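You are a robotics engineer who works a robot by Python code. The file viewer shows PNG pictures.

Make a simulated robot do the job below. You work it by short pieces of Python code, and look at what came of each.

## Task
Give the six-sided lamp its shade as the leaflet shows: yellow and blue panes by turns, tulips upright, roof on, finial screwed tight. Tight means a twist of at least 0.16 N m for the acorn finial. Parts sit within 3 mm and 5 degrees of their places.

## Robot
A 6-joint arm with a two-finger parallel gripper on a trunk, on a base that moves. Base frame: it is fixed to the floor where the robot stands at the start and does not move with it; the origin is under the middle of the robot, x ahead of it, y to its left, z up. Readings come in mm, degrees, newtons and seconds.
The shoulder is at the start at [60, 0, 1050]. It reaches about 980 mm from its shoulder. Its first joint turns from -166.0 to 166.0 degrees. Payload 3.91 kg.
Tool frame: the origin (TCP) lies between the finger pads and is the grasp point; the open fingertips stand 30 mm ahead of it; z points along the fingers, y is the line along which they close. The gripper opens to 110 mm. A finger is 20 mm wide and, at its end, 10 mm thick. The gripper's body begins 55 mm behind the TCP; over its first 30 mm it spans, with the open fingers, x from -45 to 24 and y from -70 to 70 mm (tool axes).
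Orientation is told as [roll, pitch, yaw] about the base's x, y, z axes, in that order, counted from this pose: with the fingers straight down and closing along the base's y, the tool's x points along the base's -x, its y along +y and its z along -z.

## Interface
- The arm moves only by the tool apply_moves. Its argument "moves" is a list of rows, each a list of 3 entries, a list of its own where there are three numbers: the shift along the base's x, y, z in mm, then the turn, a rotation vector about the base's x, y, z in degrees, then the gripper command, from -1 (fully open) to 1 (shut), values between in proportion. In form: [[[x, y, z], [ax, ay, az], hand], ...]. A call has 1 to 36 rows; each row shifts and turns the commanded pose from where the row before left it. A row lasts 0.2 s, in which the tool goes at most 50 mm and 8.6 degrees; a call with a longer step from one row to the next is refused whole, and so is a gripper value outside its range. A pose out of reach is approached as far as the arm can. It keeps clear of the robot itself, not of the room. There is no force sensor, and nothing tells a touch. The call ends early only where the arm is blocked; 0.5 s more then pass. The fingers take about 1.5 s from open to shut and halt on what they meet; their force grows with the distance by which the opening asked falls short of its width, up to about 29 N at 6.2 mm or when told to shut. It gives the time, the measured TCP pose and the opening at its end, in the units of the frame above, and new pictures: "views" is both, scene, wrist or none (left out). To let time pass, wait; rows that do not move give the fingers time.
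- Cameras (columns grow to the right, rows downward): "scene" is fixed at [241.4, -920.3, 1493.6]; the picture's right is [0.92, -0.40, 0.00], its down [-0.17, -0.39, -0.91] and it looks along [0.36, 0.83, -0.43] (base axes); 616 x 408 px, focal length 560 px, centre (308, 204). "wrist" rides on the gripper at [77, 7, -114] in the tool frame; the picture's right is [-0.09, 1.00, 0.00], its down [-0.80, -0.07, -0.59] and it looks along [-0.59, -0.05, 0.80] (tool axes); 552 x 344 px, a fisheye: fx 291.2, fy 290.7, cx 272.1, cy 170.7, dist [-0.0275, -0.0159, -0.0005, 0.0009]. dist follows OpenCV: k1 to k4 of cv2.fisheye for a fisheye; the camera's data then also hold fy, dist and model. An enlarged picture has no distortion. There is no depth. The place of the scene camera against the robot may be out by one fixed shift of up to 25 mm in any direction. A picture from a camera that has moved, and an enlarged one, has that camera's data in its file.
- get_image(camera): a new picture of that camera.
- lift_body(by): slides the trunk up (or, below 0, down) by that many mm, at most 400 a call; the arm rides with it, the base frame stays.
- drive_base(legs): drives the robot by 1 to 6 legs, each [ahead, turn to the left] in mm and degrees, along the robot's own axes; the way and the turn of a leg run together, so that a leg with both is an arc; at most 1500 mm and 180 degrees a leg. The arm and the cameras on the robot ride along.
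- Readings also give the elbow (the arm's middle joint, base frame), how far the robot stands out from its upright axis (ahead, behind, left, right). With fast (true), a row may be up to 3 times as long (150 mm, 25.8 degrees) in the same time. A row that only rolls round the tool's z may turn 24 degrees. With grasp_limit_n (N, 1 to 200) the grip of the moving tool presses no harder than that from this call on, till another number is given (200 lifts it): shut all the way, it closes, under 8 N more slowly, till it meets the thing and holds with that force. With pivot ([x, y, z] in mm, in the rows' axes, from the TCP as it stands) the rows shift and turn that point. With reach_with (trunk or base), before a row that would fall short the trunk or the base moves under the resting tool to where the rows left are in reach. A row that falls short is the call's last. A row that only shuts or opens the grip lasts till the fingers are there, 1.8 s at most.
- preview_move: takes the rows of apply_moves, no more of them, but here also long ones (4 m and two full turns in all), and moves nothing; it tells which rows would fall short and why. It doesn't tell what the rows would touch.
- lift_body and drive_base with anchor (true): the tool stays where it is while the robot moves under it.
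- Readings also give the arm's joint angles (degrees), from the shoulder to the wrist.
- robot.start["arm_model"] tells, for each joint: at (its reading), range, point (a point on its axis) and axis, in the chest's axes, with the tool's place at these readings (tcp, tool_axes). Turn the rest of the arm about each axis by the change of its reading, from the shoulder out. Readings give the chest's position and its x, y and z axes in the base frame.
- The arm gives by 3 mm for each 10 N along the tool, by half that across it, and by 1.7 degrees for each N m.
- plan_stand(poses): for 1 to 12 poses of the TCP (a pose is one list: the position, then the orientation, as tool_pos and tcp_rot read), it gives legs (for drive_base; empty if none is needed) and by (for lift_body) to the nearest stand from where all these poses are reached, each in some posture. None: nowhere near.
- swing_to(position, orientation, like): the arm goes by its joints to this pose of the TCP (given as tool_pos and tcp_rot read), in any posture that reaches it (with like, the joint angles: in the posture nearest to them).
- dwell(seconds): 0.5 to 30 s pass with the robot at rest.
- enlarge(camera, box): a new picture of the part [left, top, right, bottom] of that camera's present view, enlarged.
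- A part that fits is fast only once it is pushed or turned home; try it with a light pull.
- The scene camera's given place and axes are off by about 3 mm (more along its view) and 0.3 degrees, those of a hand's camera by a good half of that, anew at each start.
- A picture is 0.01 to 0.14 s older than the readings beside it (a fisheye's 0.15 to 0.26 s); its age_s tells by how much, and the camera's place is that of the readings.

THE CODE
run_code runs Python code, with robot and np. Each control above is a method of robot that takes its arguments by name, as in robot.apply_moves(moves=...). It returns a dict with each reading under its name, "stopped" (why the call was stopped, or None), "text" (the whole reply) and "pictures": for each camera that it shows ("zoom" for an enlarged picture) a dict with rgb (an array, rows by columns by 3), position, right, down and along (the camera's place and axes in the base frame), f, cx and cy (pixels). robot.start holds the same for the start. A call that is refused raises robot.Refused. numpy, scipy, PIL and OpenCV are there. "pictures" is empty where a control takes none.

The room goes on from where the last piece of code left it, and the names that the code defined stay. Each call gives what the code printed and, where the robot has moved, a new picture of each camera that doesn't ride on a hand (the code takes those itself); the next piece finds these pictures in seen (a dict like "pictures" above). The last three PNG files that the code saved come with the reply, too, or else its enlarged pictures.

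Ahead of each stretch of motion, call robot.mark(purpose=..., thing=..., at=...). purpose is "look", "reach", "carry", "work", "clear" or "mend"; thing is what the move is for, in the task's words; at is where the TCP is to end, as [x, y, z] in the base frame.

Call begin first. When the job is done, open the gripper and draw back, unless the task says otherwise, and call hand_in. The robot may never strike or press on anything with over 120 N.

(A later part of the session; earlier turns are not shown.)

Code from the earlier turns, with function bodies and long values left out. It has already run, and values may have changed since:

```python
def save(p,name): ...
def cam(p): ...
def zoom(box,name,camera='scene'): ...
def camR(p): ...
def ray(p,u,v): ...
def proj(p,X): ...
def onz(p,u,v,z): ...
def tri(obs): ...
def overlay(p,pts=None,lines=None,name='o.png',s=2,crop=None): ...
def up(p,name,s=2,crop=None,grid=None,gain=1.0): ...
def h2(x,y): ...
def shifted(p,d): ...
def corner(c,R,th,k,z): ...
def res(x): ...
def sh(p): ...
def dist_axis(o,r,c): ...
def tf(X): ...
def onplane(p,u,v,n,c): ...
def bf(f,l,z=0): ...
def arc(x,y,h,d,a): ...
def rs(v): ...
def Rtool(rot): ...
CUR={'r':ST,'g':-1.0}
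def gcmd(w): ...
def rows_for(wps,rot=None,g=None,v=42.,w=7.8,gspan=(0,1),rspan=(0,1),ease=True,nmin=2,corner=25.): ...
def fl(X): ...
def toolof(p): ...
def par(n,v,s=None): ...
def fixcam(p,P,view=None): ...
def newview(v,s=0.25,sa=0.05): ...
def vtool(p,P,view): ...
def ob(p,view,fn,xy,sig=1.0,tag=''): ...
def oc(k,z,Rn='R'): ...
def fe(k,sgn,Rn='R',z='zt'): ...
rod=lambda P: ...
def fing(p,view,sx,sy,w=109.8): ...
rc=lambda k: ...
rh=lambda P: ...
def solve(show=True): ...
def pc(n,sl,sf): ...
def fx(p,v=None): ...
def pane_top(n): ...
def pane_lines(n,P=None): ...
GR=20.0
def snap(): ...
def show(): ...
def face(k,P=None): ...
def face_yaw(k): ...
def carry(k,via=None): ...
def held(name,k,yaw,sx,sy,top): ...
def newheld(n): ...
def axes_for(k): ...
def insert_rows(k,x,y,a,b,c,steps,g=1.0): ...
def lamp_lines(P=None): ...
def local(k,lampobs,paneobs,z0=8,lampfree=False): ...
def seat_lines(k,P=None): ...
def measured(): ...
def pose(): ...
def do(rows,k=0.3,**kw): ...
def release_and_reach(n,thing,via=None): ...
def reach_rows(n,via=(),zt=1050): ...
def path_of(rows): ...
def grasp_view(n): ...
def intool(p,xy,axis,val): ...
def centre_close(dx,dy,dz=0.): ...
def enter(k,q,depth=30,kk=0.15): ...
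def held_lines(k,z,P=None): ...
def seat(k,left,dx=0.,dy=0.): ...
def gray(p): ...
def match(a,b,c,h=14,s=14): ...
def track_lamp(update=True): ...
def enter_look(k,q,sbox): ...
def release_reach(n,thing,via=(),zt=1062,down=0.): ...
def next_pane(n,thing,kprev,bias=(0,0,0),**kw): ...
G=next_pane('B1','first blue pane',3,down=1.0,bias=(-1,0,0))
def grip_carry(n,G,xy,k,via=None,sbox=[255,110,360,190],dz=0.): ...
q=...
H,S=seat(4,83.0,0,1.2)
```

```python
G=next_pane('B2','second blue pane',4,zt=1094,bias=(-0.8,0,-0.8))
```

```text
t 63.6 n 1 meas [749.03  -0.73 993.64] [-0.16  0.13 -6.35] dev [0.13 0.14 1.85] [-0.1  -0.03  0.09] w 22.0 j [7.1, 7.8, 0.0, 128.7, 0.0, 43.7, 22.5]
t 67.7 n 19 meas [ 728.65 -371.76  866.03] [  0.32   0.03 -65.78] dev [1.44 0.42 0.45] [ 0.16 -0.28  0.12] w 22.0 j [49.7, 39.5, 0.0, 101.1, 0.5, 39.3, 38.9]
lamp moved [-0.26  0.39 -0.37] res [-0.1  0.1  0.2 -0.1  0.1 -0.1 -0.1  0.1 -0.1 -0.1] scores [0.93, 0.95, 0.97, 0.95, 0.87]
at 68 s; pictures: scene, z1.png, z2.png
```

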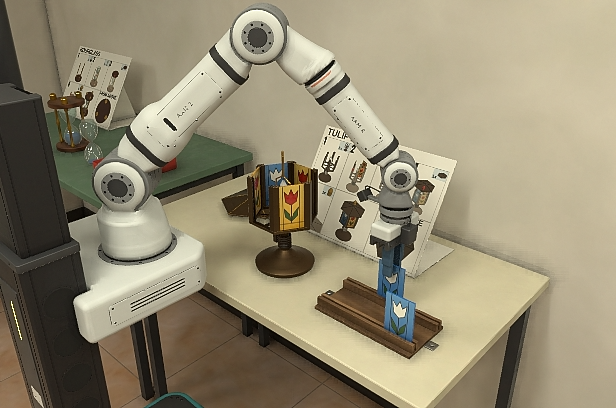

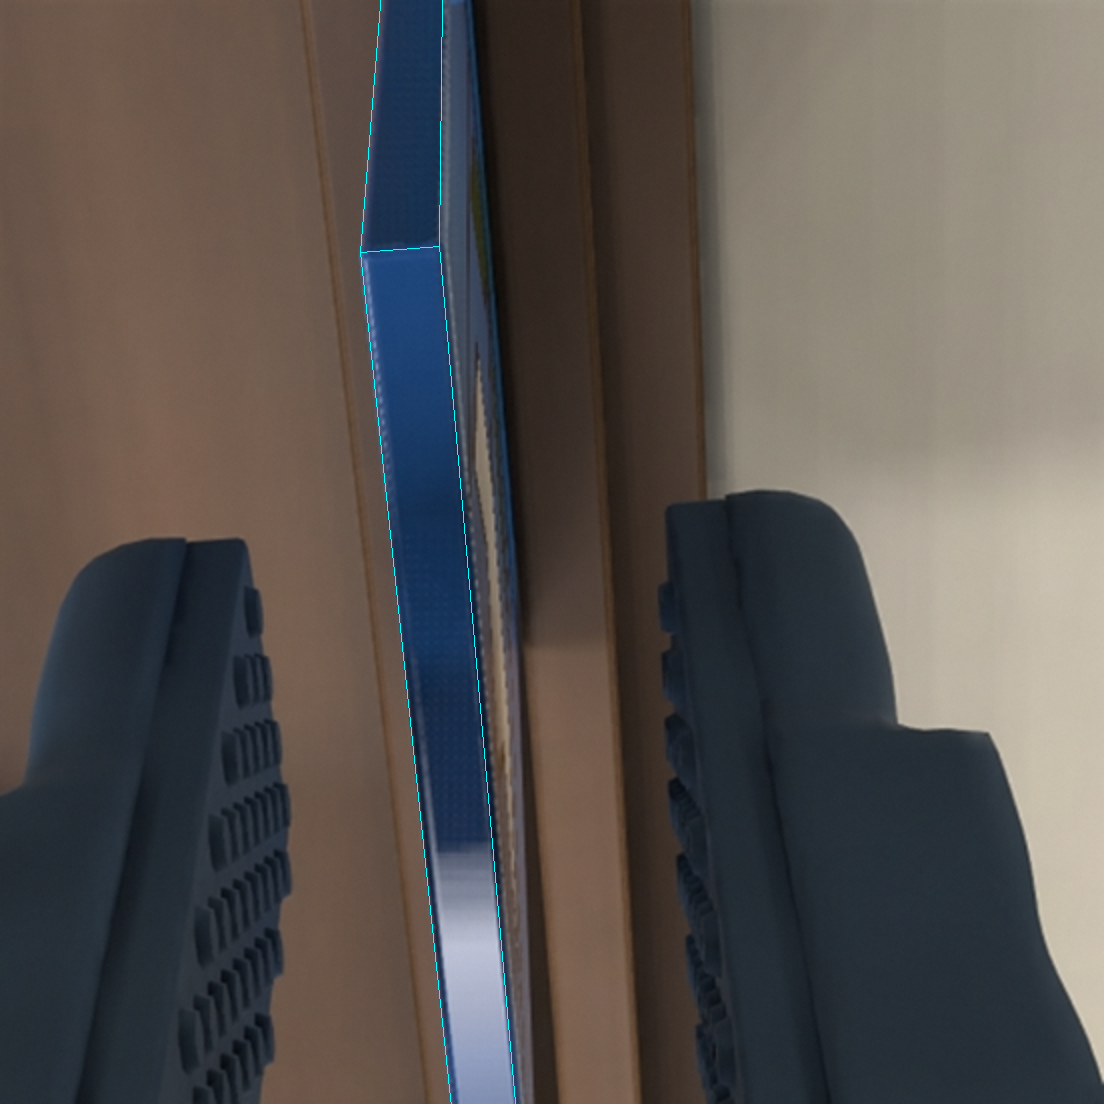

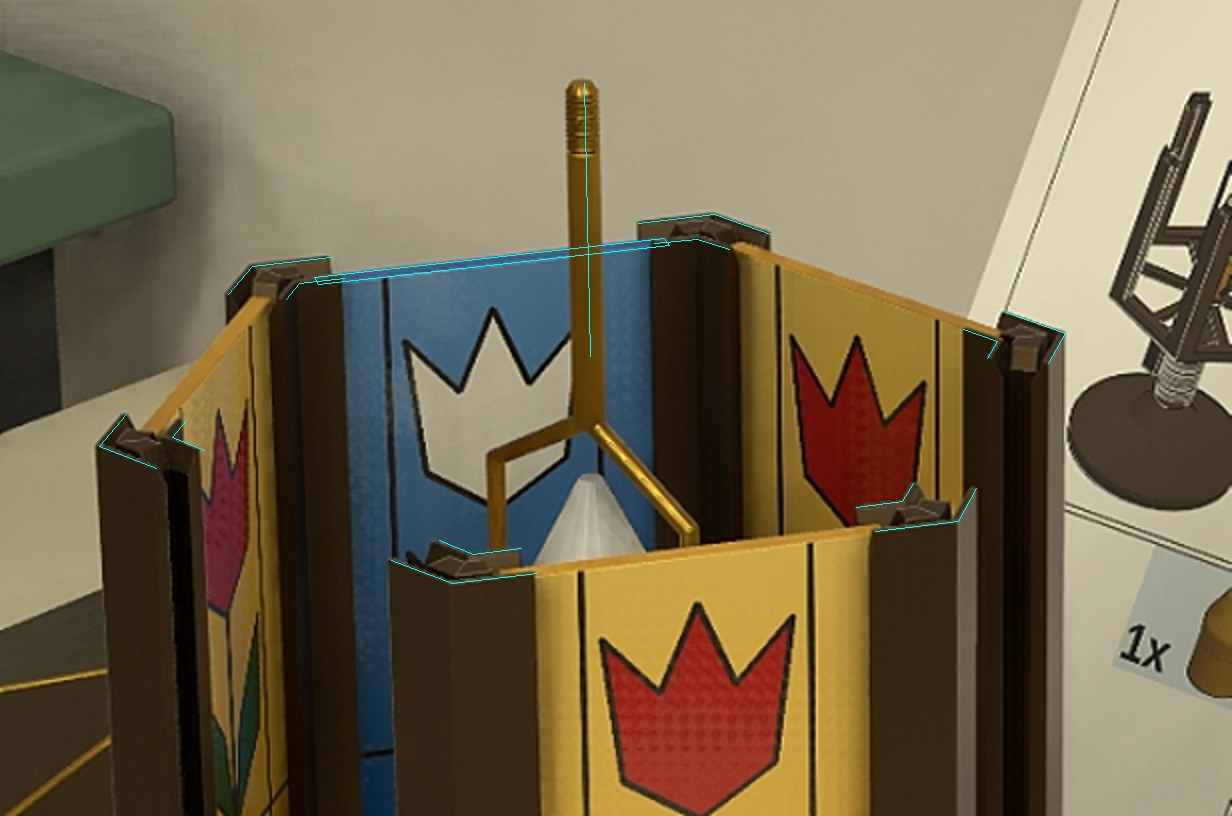

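```python
H,S=grip_carry('B2',G,(400,249),2,sbox=[255,118,360,198])
```

```text
offset [-0.66 -0.18  0.  ]
t 69.6 n 1 meas [ 728.64 -370.58  866.47] [  0.22   0.08 -65.84] dev [1.14 1.52 0.8 ] [ 0.13 -0.11  0.04] w 3.4 j [49.6, 39.6, 0.0, 101.0, 0.4, 39.4, 39.1]
t 73.3 n 16 meas [ 747.52 -126.67 1110.65] [   0.08    0.03 -126.51] dev [-0.63 -3.92 -3.83] [-0.02 -0.08 -0.17] w 3.4 j [24.6, 3.2, 0.0, 113.1, 0.1, 63.6, 125.0]
at 73 s; pictures: scene, z1.png, z2.png
```

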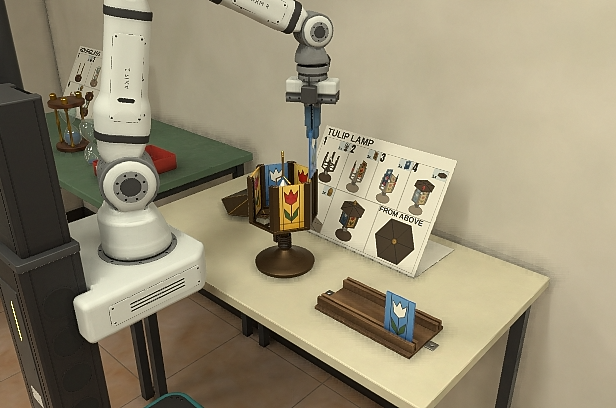

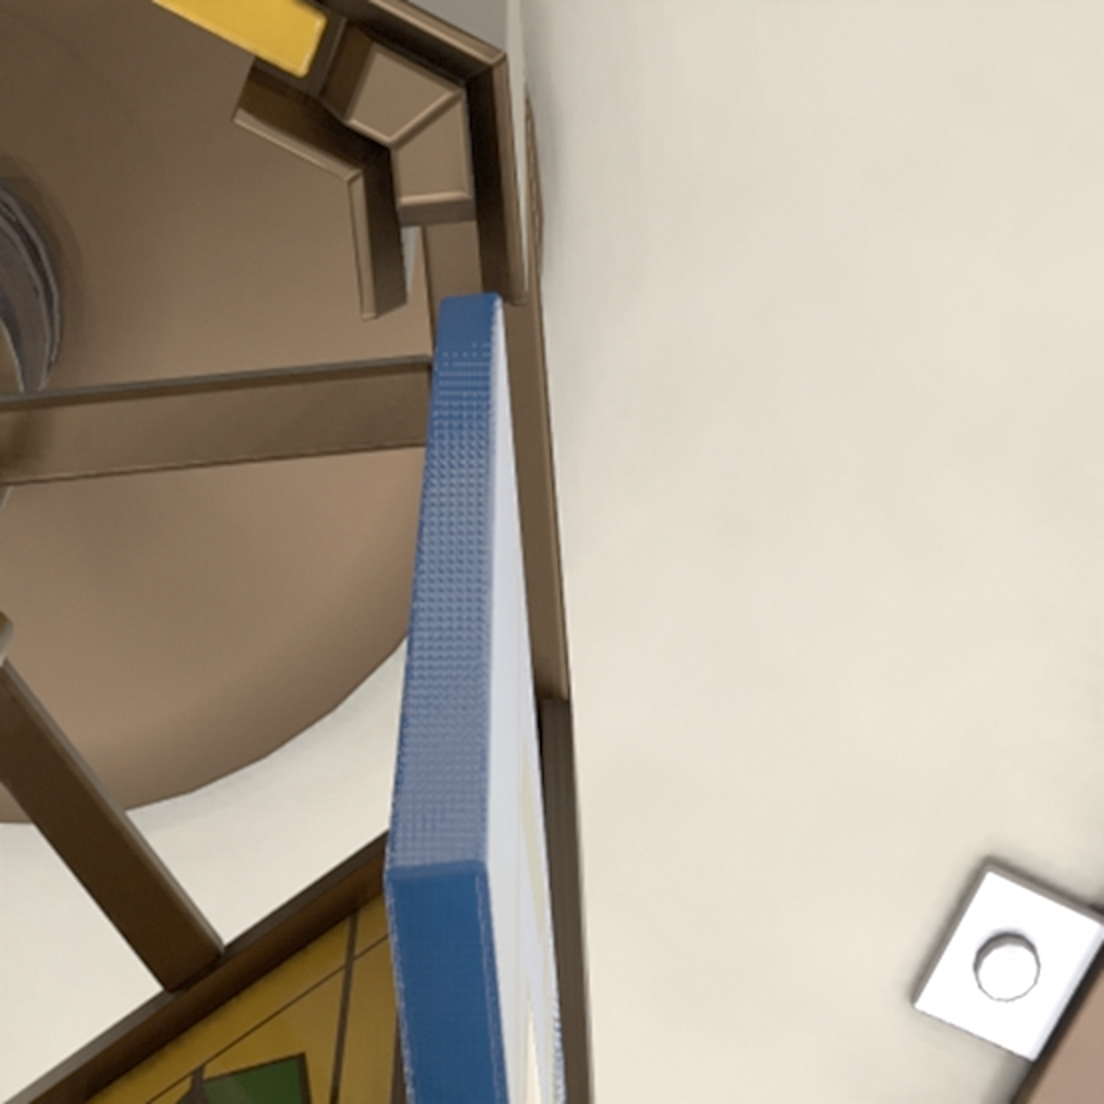

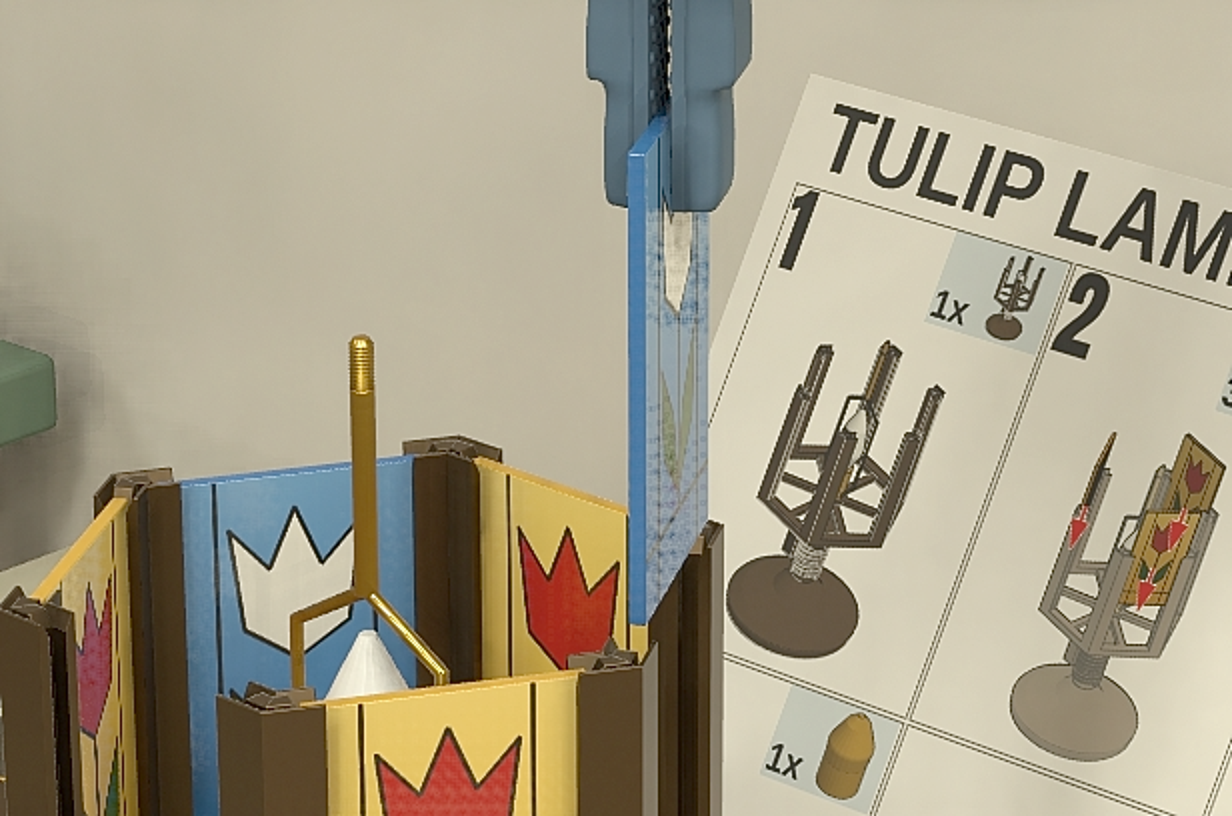

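```python
q=local(2,[(H,oc(3,'zt'),(507,53)),(H,fe(3,-1),(527,303)),(H,oc(3,'zt','Ri'),(346,181)),(H,fe(3,-1,'Ri'),(360,319)),(H,fe(3,1,'Ri'),(231,121)),(H,fe(2,1,'R','zr'),(571,698))],
  [(H,(1,-1,0),(442,299)),(H,(1,1,0),(499,293)),(H,(1,-1,1),(385,869)),(H,(1,1,1),(483,860)),(S,(-1,-1,1),(628,154)),(S,(-1,1,1),(644,155)),(S,(-1,-1,0),(630,623)),(S,(-1,1,0),(646,624))])
if max(abs(q['hx']),abs(q['hy']))<3.5 and abs(q['hb'])<1.2 and 4<q['hz']<12:
    q['hy']*=0.85; H,S=enter_look(2,q,[240,130,345,205])
```

```text
ux=-0.88(0.24) uy=0.62(0.21) uz=-0.07(0.60) ua=0.12(0.09) ub=0.06(0.09) uc=-0.00(0.12) hx=-2.19(0.11) hy=2.22(0.14) hz=5.82(0.27) ha=-0.05(0.10) hb=-0.18(0.11) hc=0.32(0.22)
res [-0.2  0.4 -0.6 -0.1  0.5  0.1  0.6 -0.3 -0.4 -0.  -0.3  0.1  0.3 -0.2 -0.1 -0.1  0.4  0.  -0.4  0.1  0.2 -1.1  0.4 -1.1 -0.5  1.1 -0.5  1.2]
t 74.9 n 8 meas [ 748.43 -122.31 1077.56] [   0.07    0.1  -126.54] dev [-0.29 -1.23 -0.33] [-0.14 -0.03 -0.01] w 3.4 j [24.1, 4.9, 0.0, 116.7, 0.0, 58.3, 125.5]
at 75 s; pictures: scene, z1.png, z2.png
```

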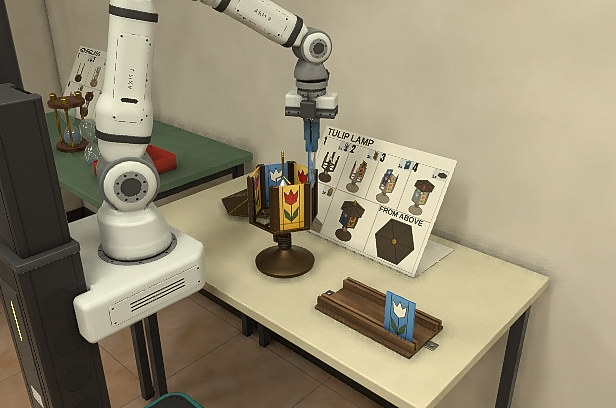

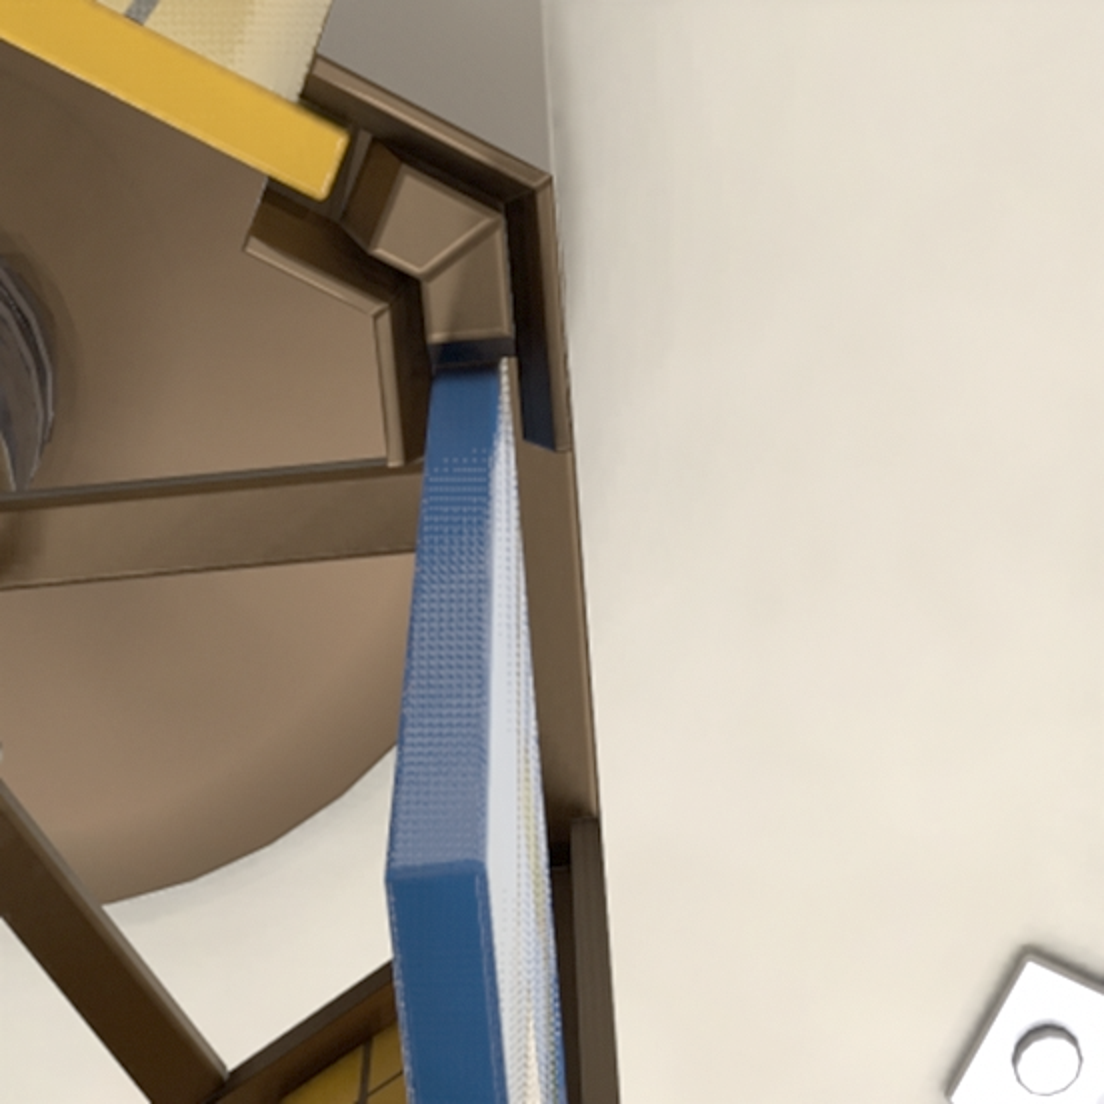

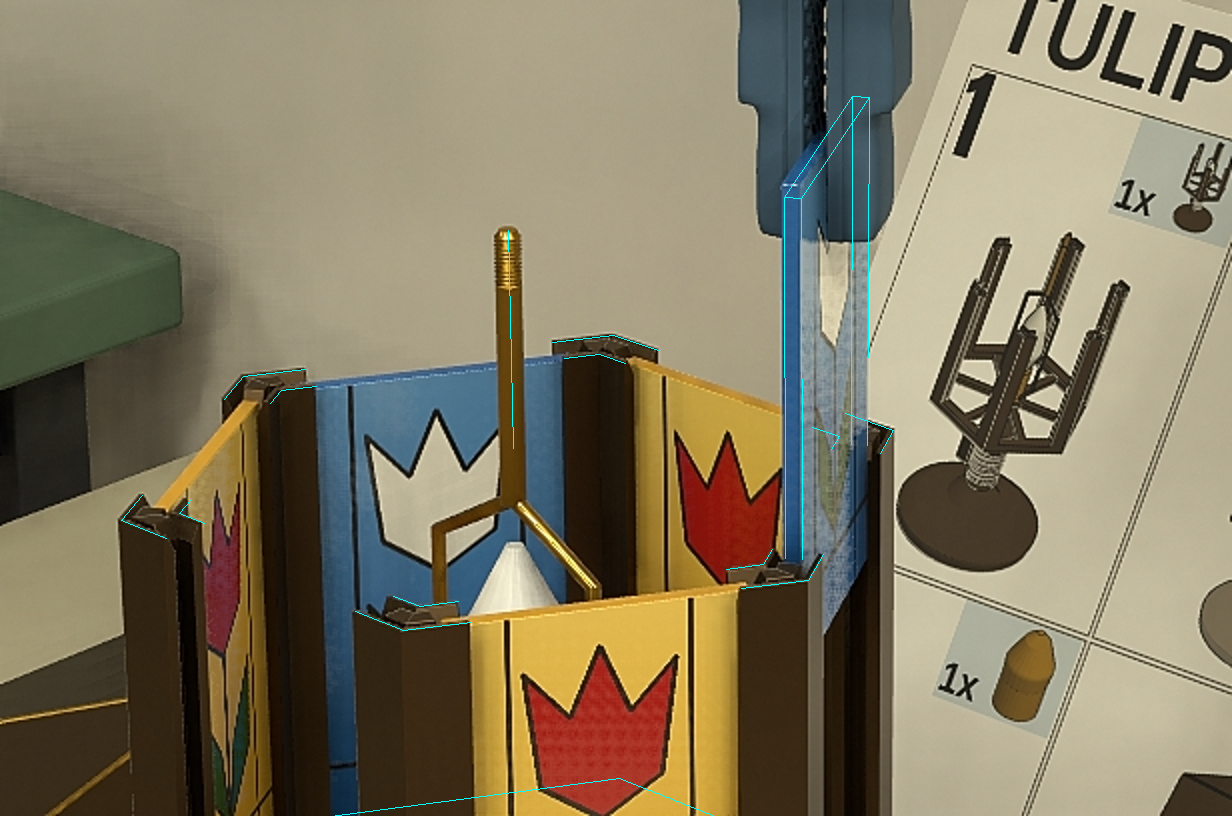

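```python
H,S=seat(2,85.5,0.3,0.5)
```

```text
t 76.8 n 9 meas [ 747.47 -122.77  993.44] [   0.28    0.1  -126.47] dev [-1.72 -1.21  1.1 ] [-0.24 -0.2   0.07] w 3.4 j [24.1, 11.7, 0.0, 123.3, -0.1, 44.7, 125.6]
at 77 s; pictures: scene, z1.png, z2.png
```

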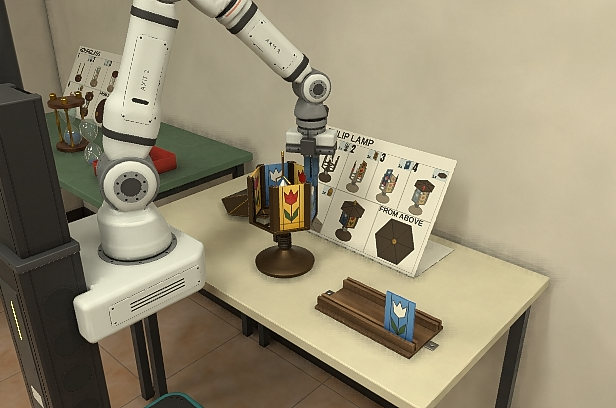

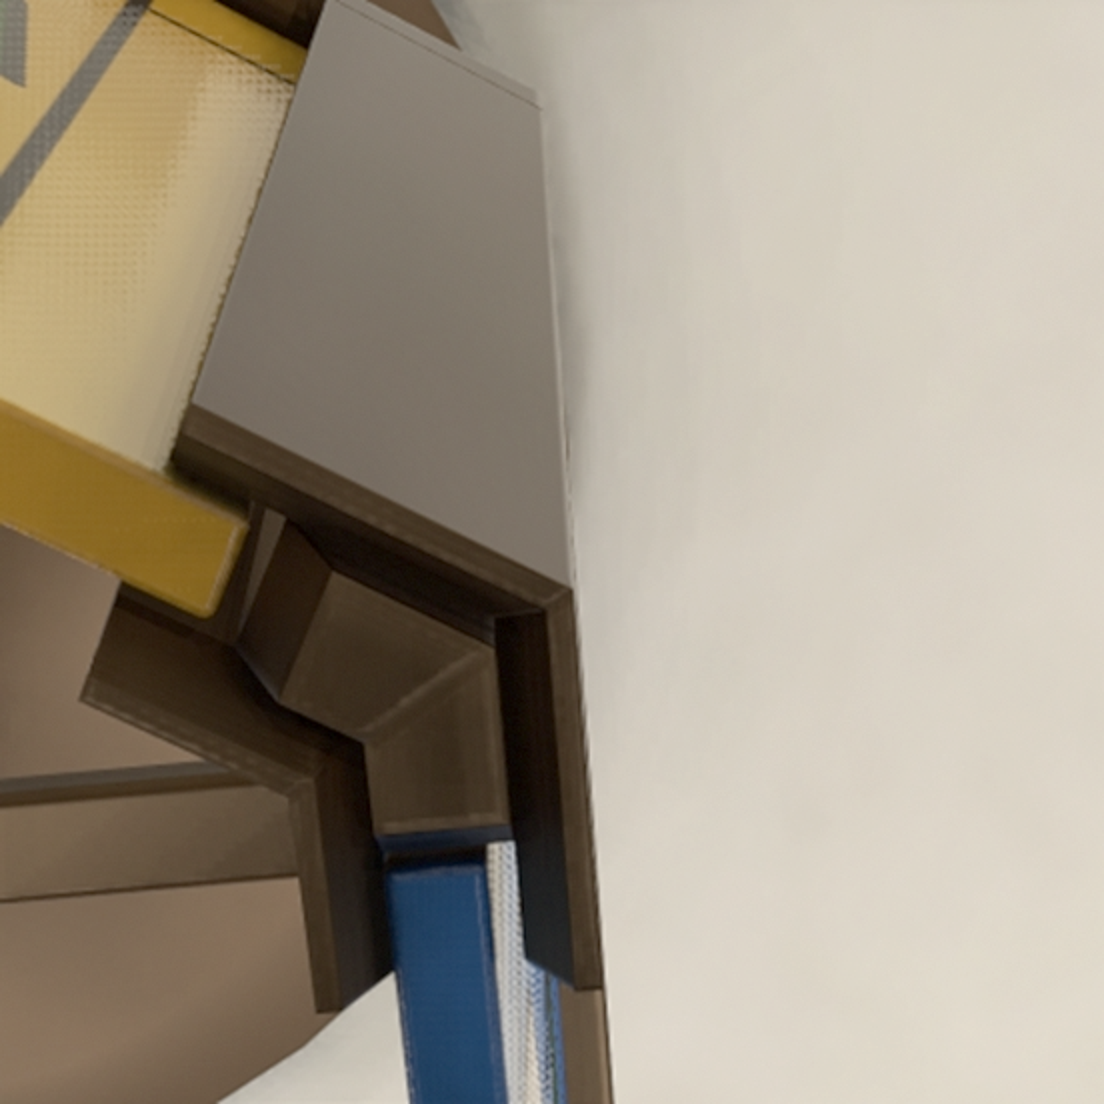

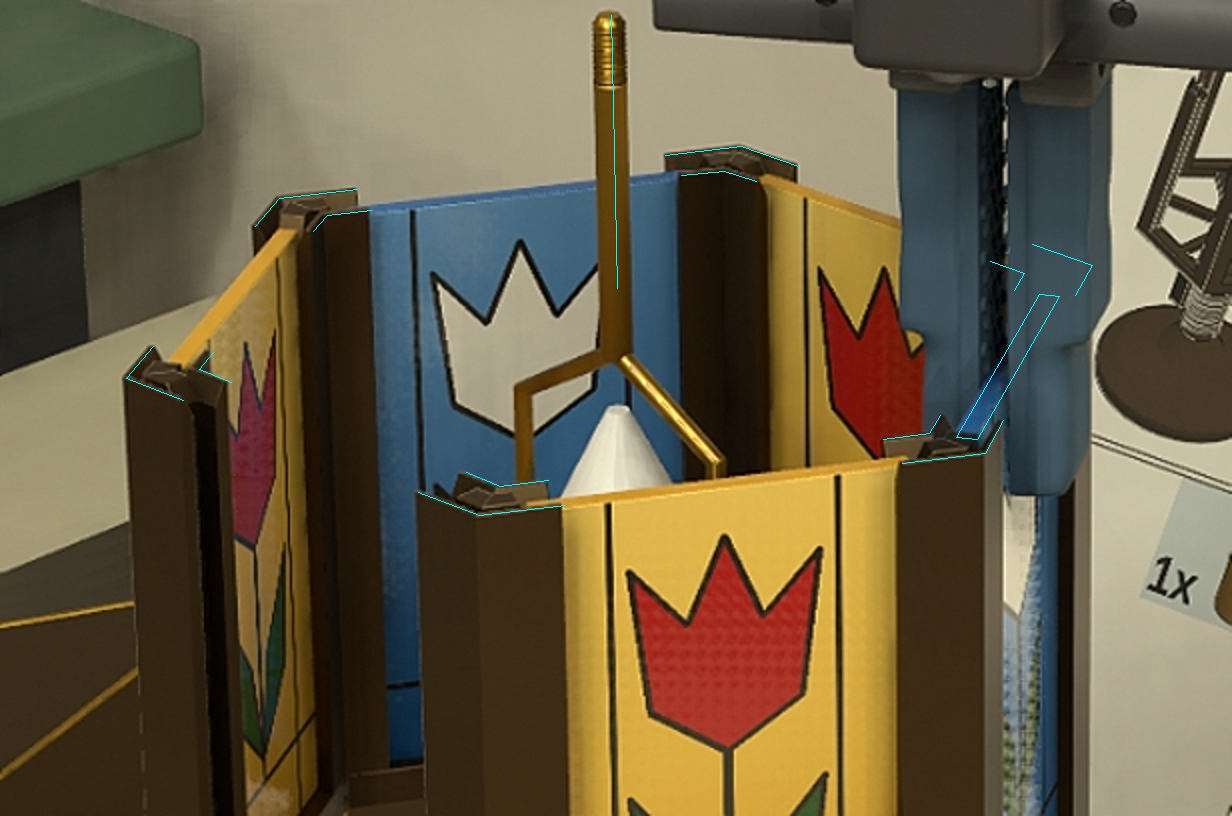

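```python
G=next_pane('B3','third blue pane',2,zt=1062,bias=(-1.2,-1.0,-1.0))
```

```text
t 77.6 n 1 meas [ 746.35 -122.93  991.45] [  -0.23    0.05 -126.53] dev [-2.57 -1.19 -1.05] [ 0.07  0.28 -0.01] w 22.4 j [24.1, 12.0, 0.0, 123.3, 0.2, 44.9, 125.4]
t 81.3 n 17 meas [ 638.66 -455.15  864.58] [ -0.01   0.17 -66.01] dev [ 2.52  0.72 -0.8 ] [ 0.15  0.07 -0.11] w 22.4 j [62.0, 41.9, 0.0, 96.7, 0.2, 41.6, 26.9]
lamp moved [-0.31  0.39 -0.41] res [-0.2  0.1  0.1 -0.2  0.1  0.   0.2  0.  -0.1  0.2 -0.1 -0.1] scores [0.94, 0.71, 0.96, 0.97, 0.95, 0.96]
at 81 s; pictures: scene, z1.png, z2.png
```

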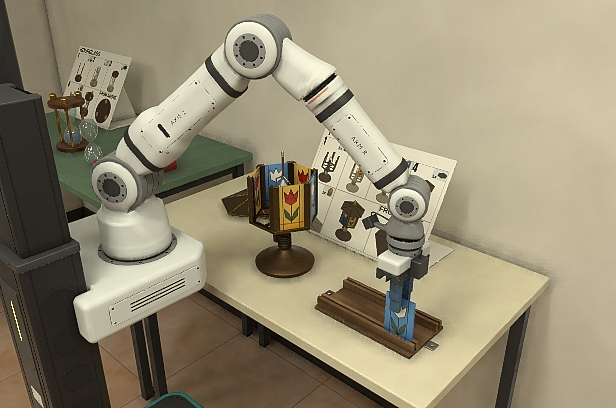

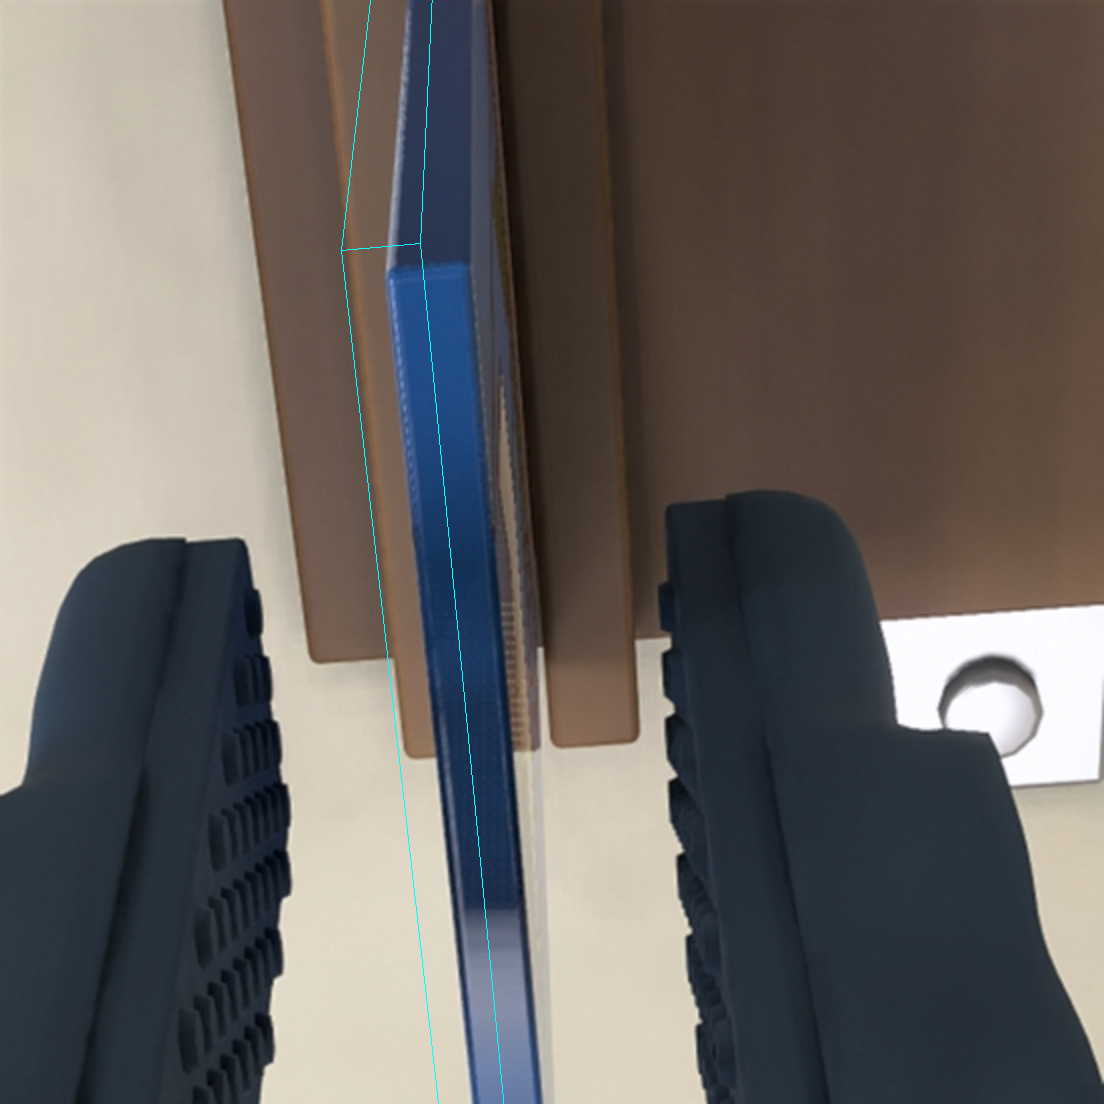

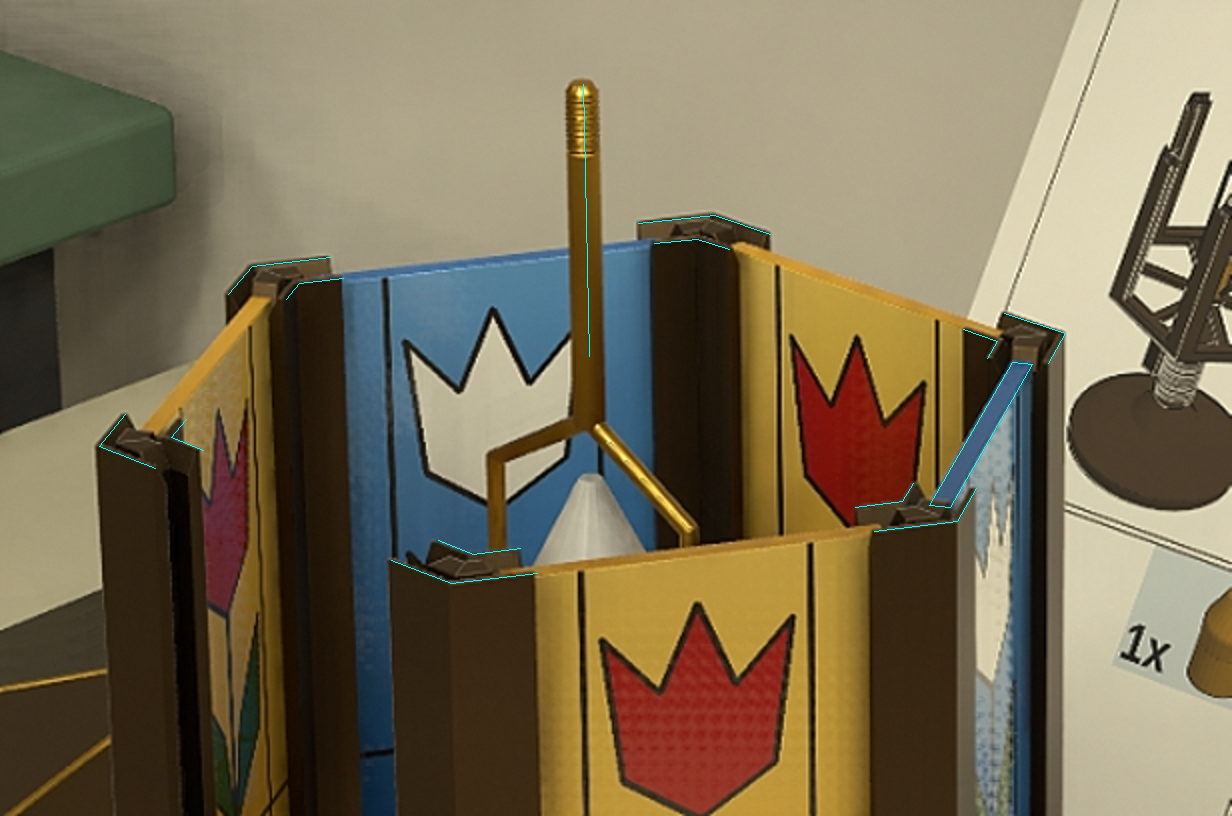

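```python
H,S=grip_carry('B3',G,(427,266),0,sbox=[215,118,320,198],dz=0.5)
```

```text
offset [-1.38  1.01 -0.5 ]
t 82.9 n 2 meas [ 638.38 -458.18  865.01] [ -0.08   0.15 -65.99] dev [ 0.74 -1.08 -0.71] [ 0.07  0.12 -0.07] w 3.5 j [62.0, 42.1, 0.0, 96.2, 0.1, 42.0, 27.0]
t 87.0 n 19 meas [ 644.97  -64.85 1113.11] [  0.02  -0.01 -66.44] dev [ 0.77 -3.72 -1.37] [ 0.   -0.02 -0.06] w 3.5 j [22.6, -13.9, 0.0, 129.9, 0.1, 64.1, 67.0]
at 87 s; pictures: scene, z1.png, z2.png
```

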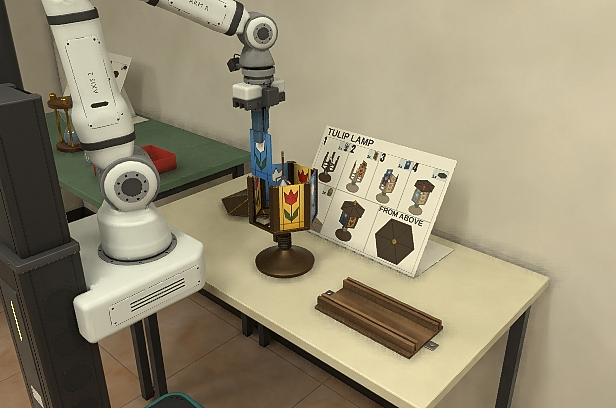

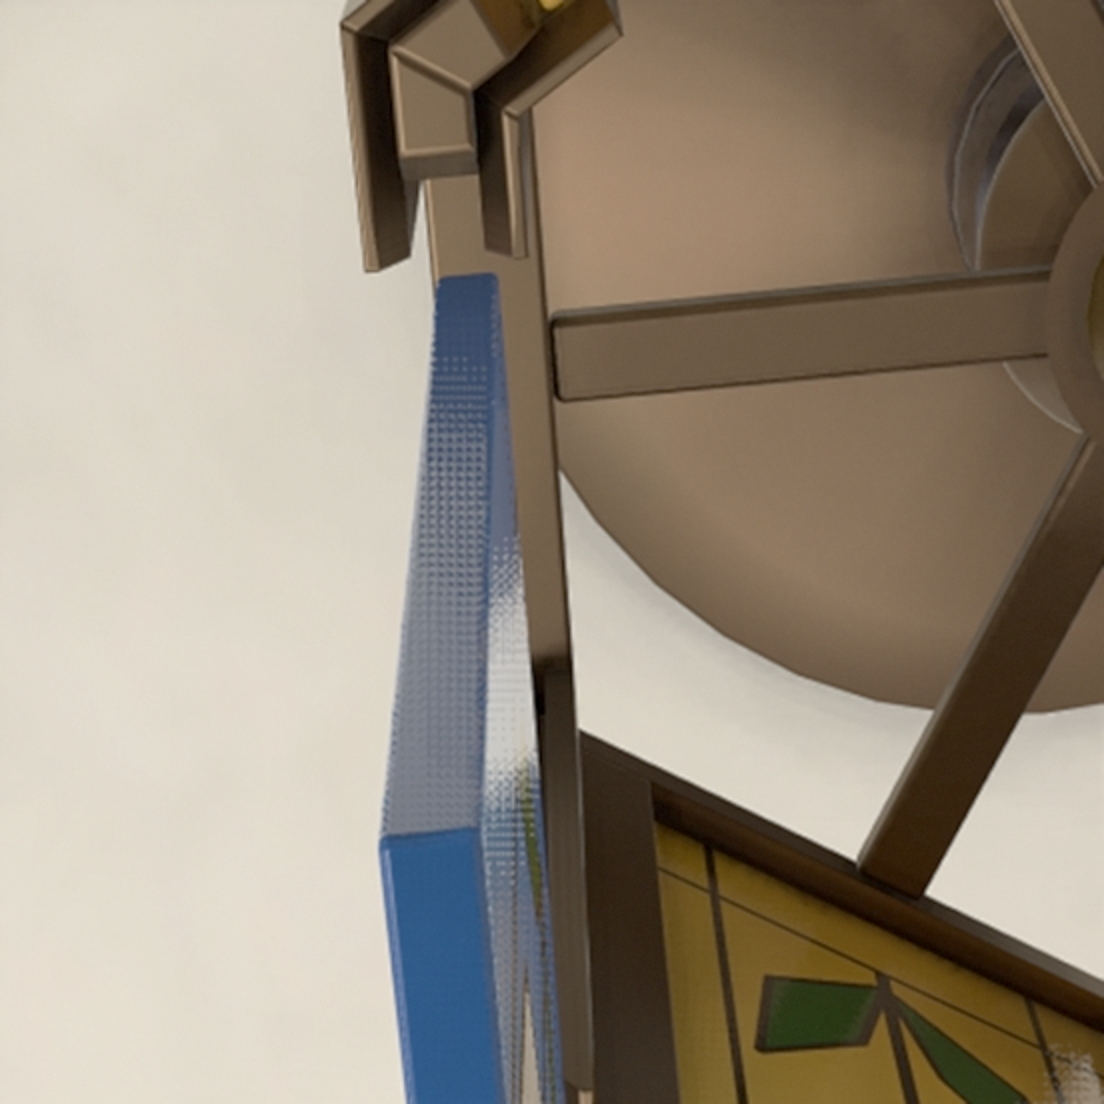

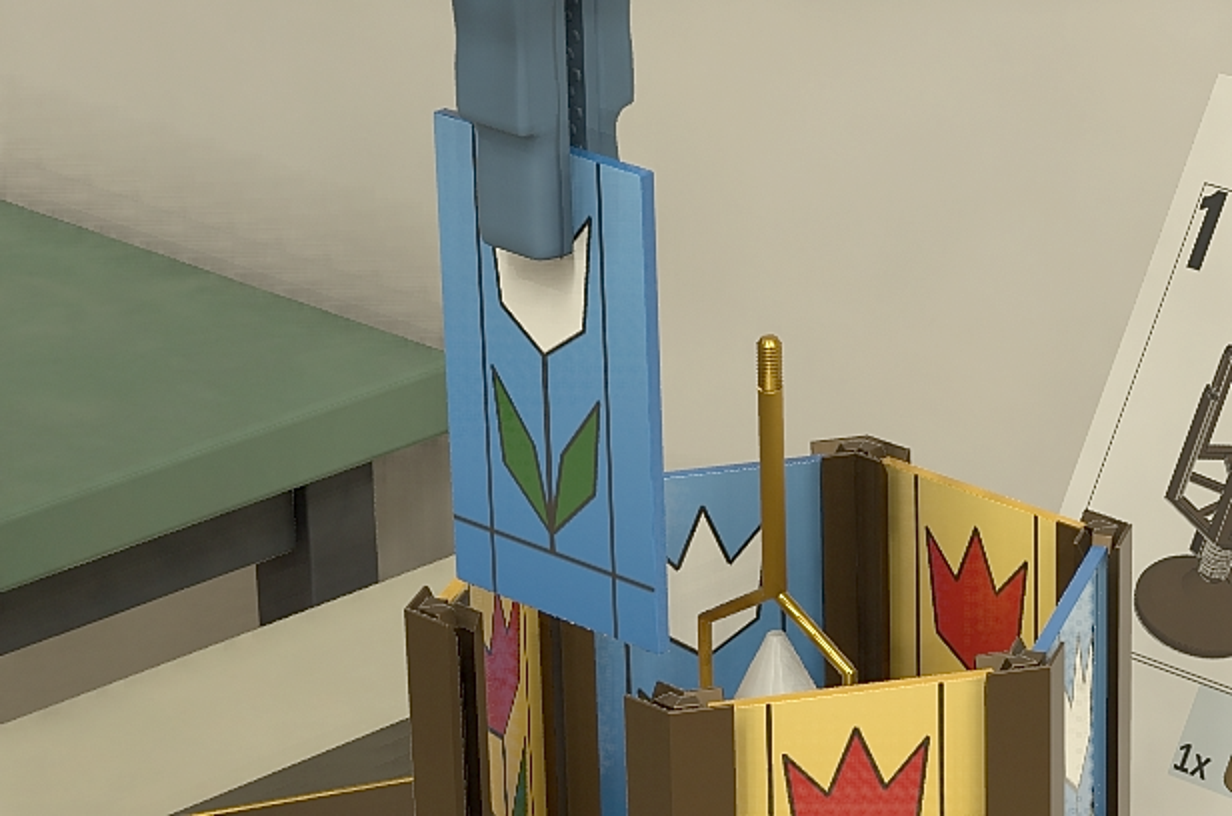

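```python
q=local(0,[(H,oc(0,'zt'),(339,24)),(H,fe(0,1),(364,273)),(H,fe(0,1,'Ri'),(528,257)),(H,fe(0,-1,'Ri'),(623,33)),(H,fe(1,-1,'Ri','zr'),(573,667)),(H,oc(1,'zb','Ri'),(580,729))],
  [(H,(1,-1,0),(437,278)),(H,(1,1,0),(497,272)),(H,(1,-1,1),(379,839)),(H,(1,1,1),(477,828)),(S,(1,-1,1),(434,112)),(S,(-1,-1,1),(642,175)),(S,(-1,1,1),(654,172)),(S,(1,-1,0),(457,579)),(S,(-1,-1,0),(657,654))])
if max(abs(q['hx']),abs(q['hy']))<4.5 and abs(q['hb'])<1.2 and 4<q['hz']<12:
    q['hy']*=0.85; H,S=enter_look(0,q,[225,130,335,205])
```

```text
ux=0.93(0.25) uy=-0.62(0.20) uz=-0.32(0.59) ua=0.01(0.07) ub=0.02(0.08) uc=-0.23(0.14) hx=-2.99(0.11) hy=1.10(0.19) hz=9.56(0.22) ha=-0.05(0.10) hb=-0.33(0.10) hc=-0.65(0.31)
res [ 0.1 -0.   0.6 -0.   0.8 -0.1  0.2  1.2 -0.  -0.  -1.  -0.4  0.5 -0.6 -1.1 -0.  -0.2 -0.9 -0.   0.9  1.  -0.6 -0.1 -0.4  0.2 -0.9  1.8  0.5  1.3
  1.2]
t 88.7 n 8 meas [ 644.22  -60.49 1074.61] [  0.17  -0.24 -66.47] dev [ 0.66 -0.92 -0.02] [-0.44 -0.42 -0.4 ] w 3.5 j [22.1, -12.0, 0.0, 134.8, -0.1, 57.0, 67.6]
at 89 s; pictures: scene, z1.png, z2.png
```

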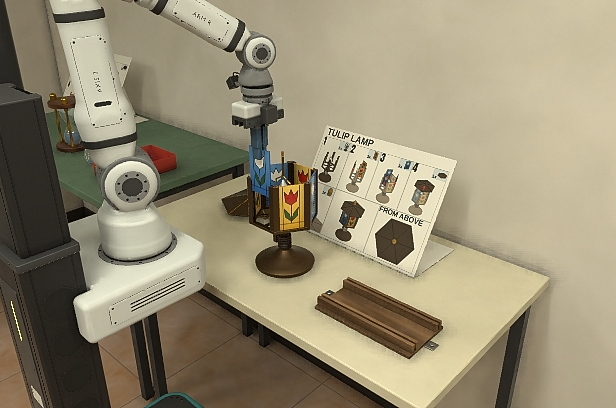

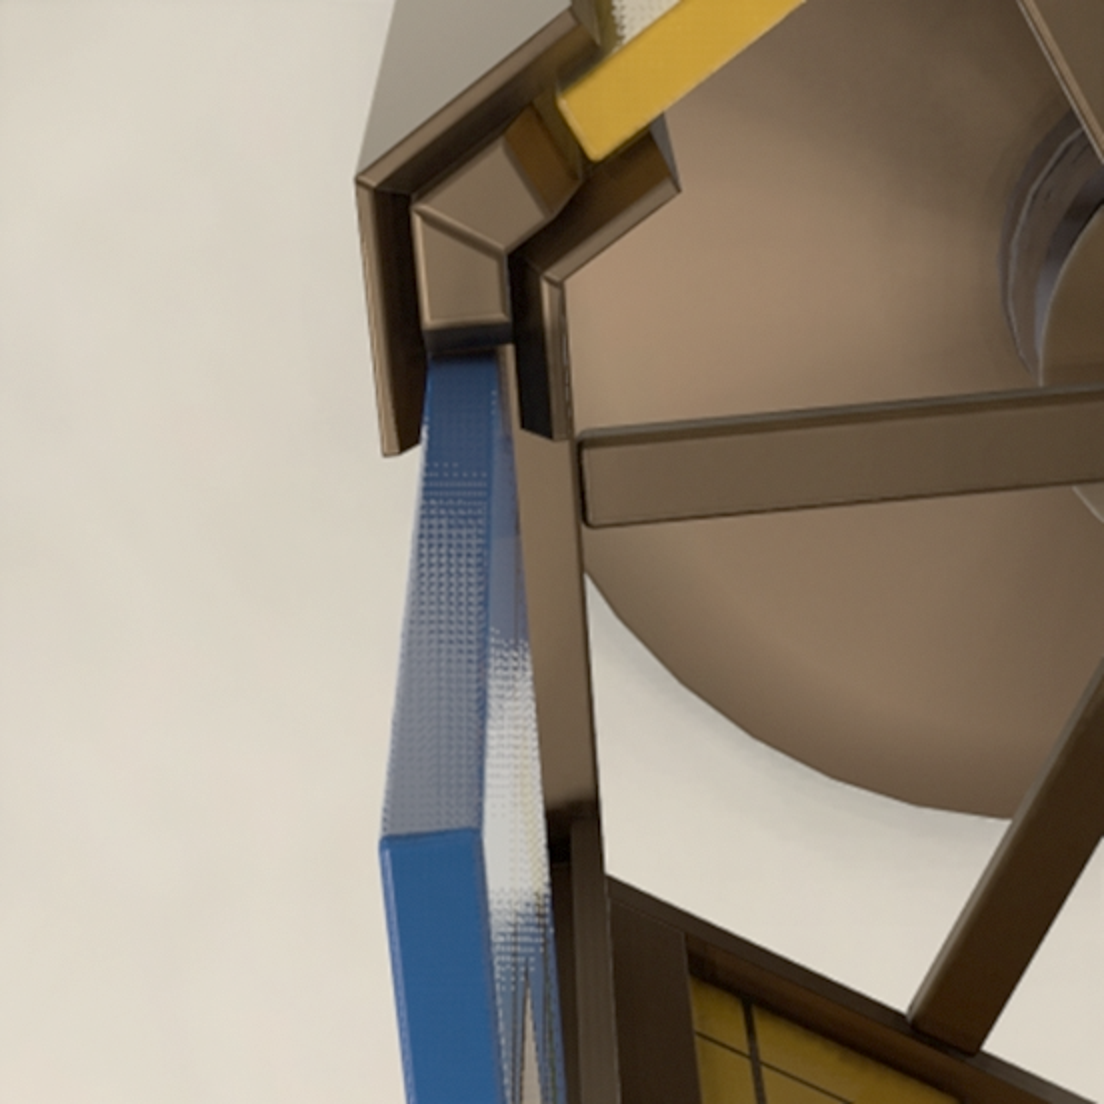

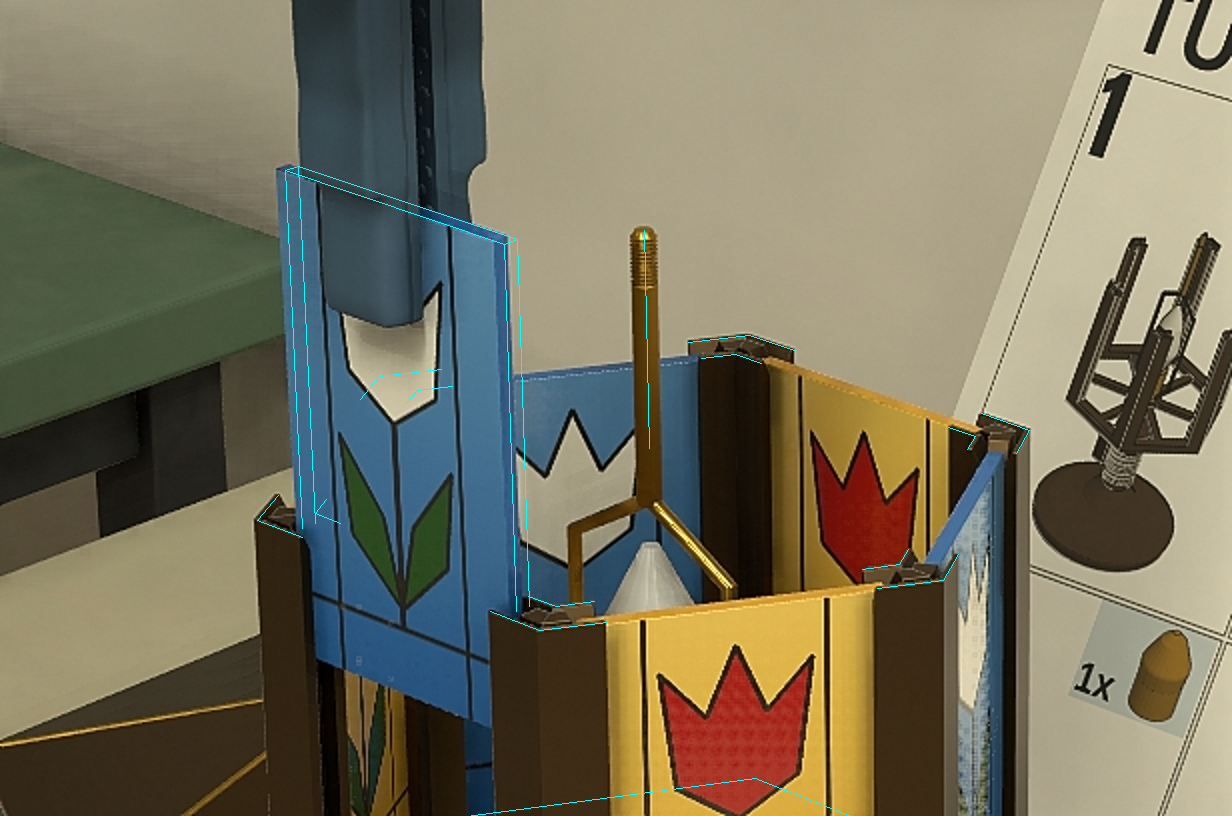

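```python
H,S=seat(0,83.3,-0.5,0.9)
```

```text
t 90.6 n 9 meas [644.8  -61.69 992.43] [ -0.04   0.21 -66.5 ] dev [ 0.24 -1.47  1.1 ] [-0.05  0.01 -0.37] w 3.5 j [22.2, -3.0, 0.0, 141.9, 0.4, 41.2, 67.1]
at 91 s; pictures: scene, z1.png, z2.png
```

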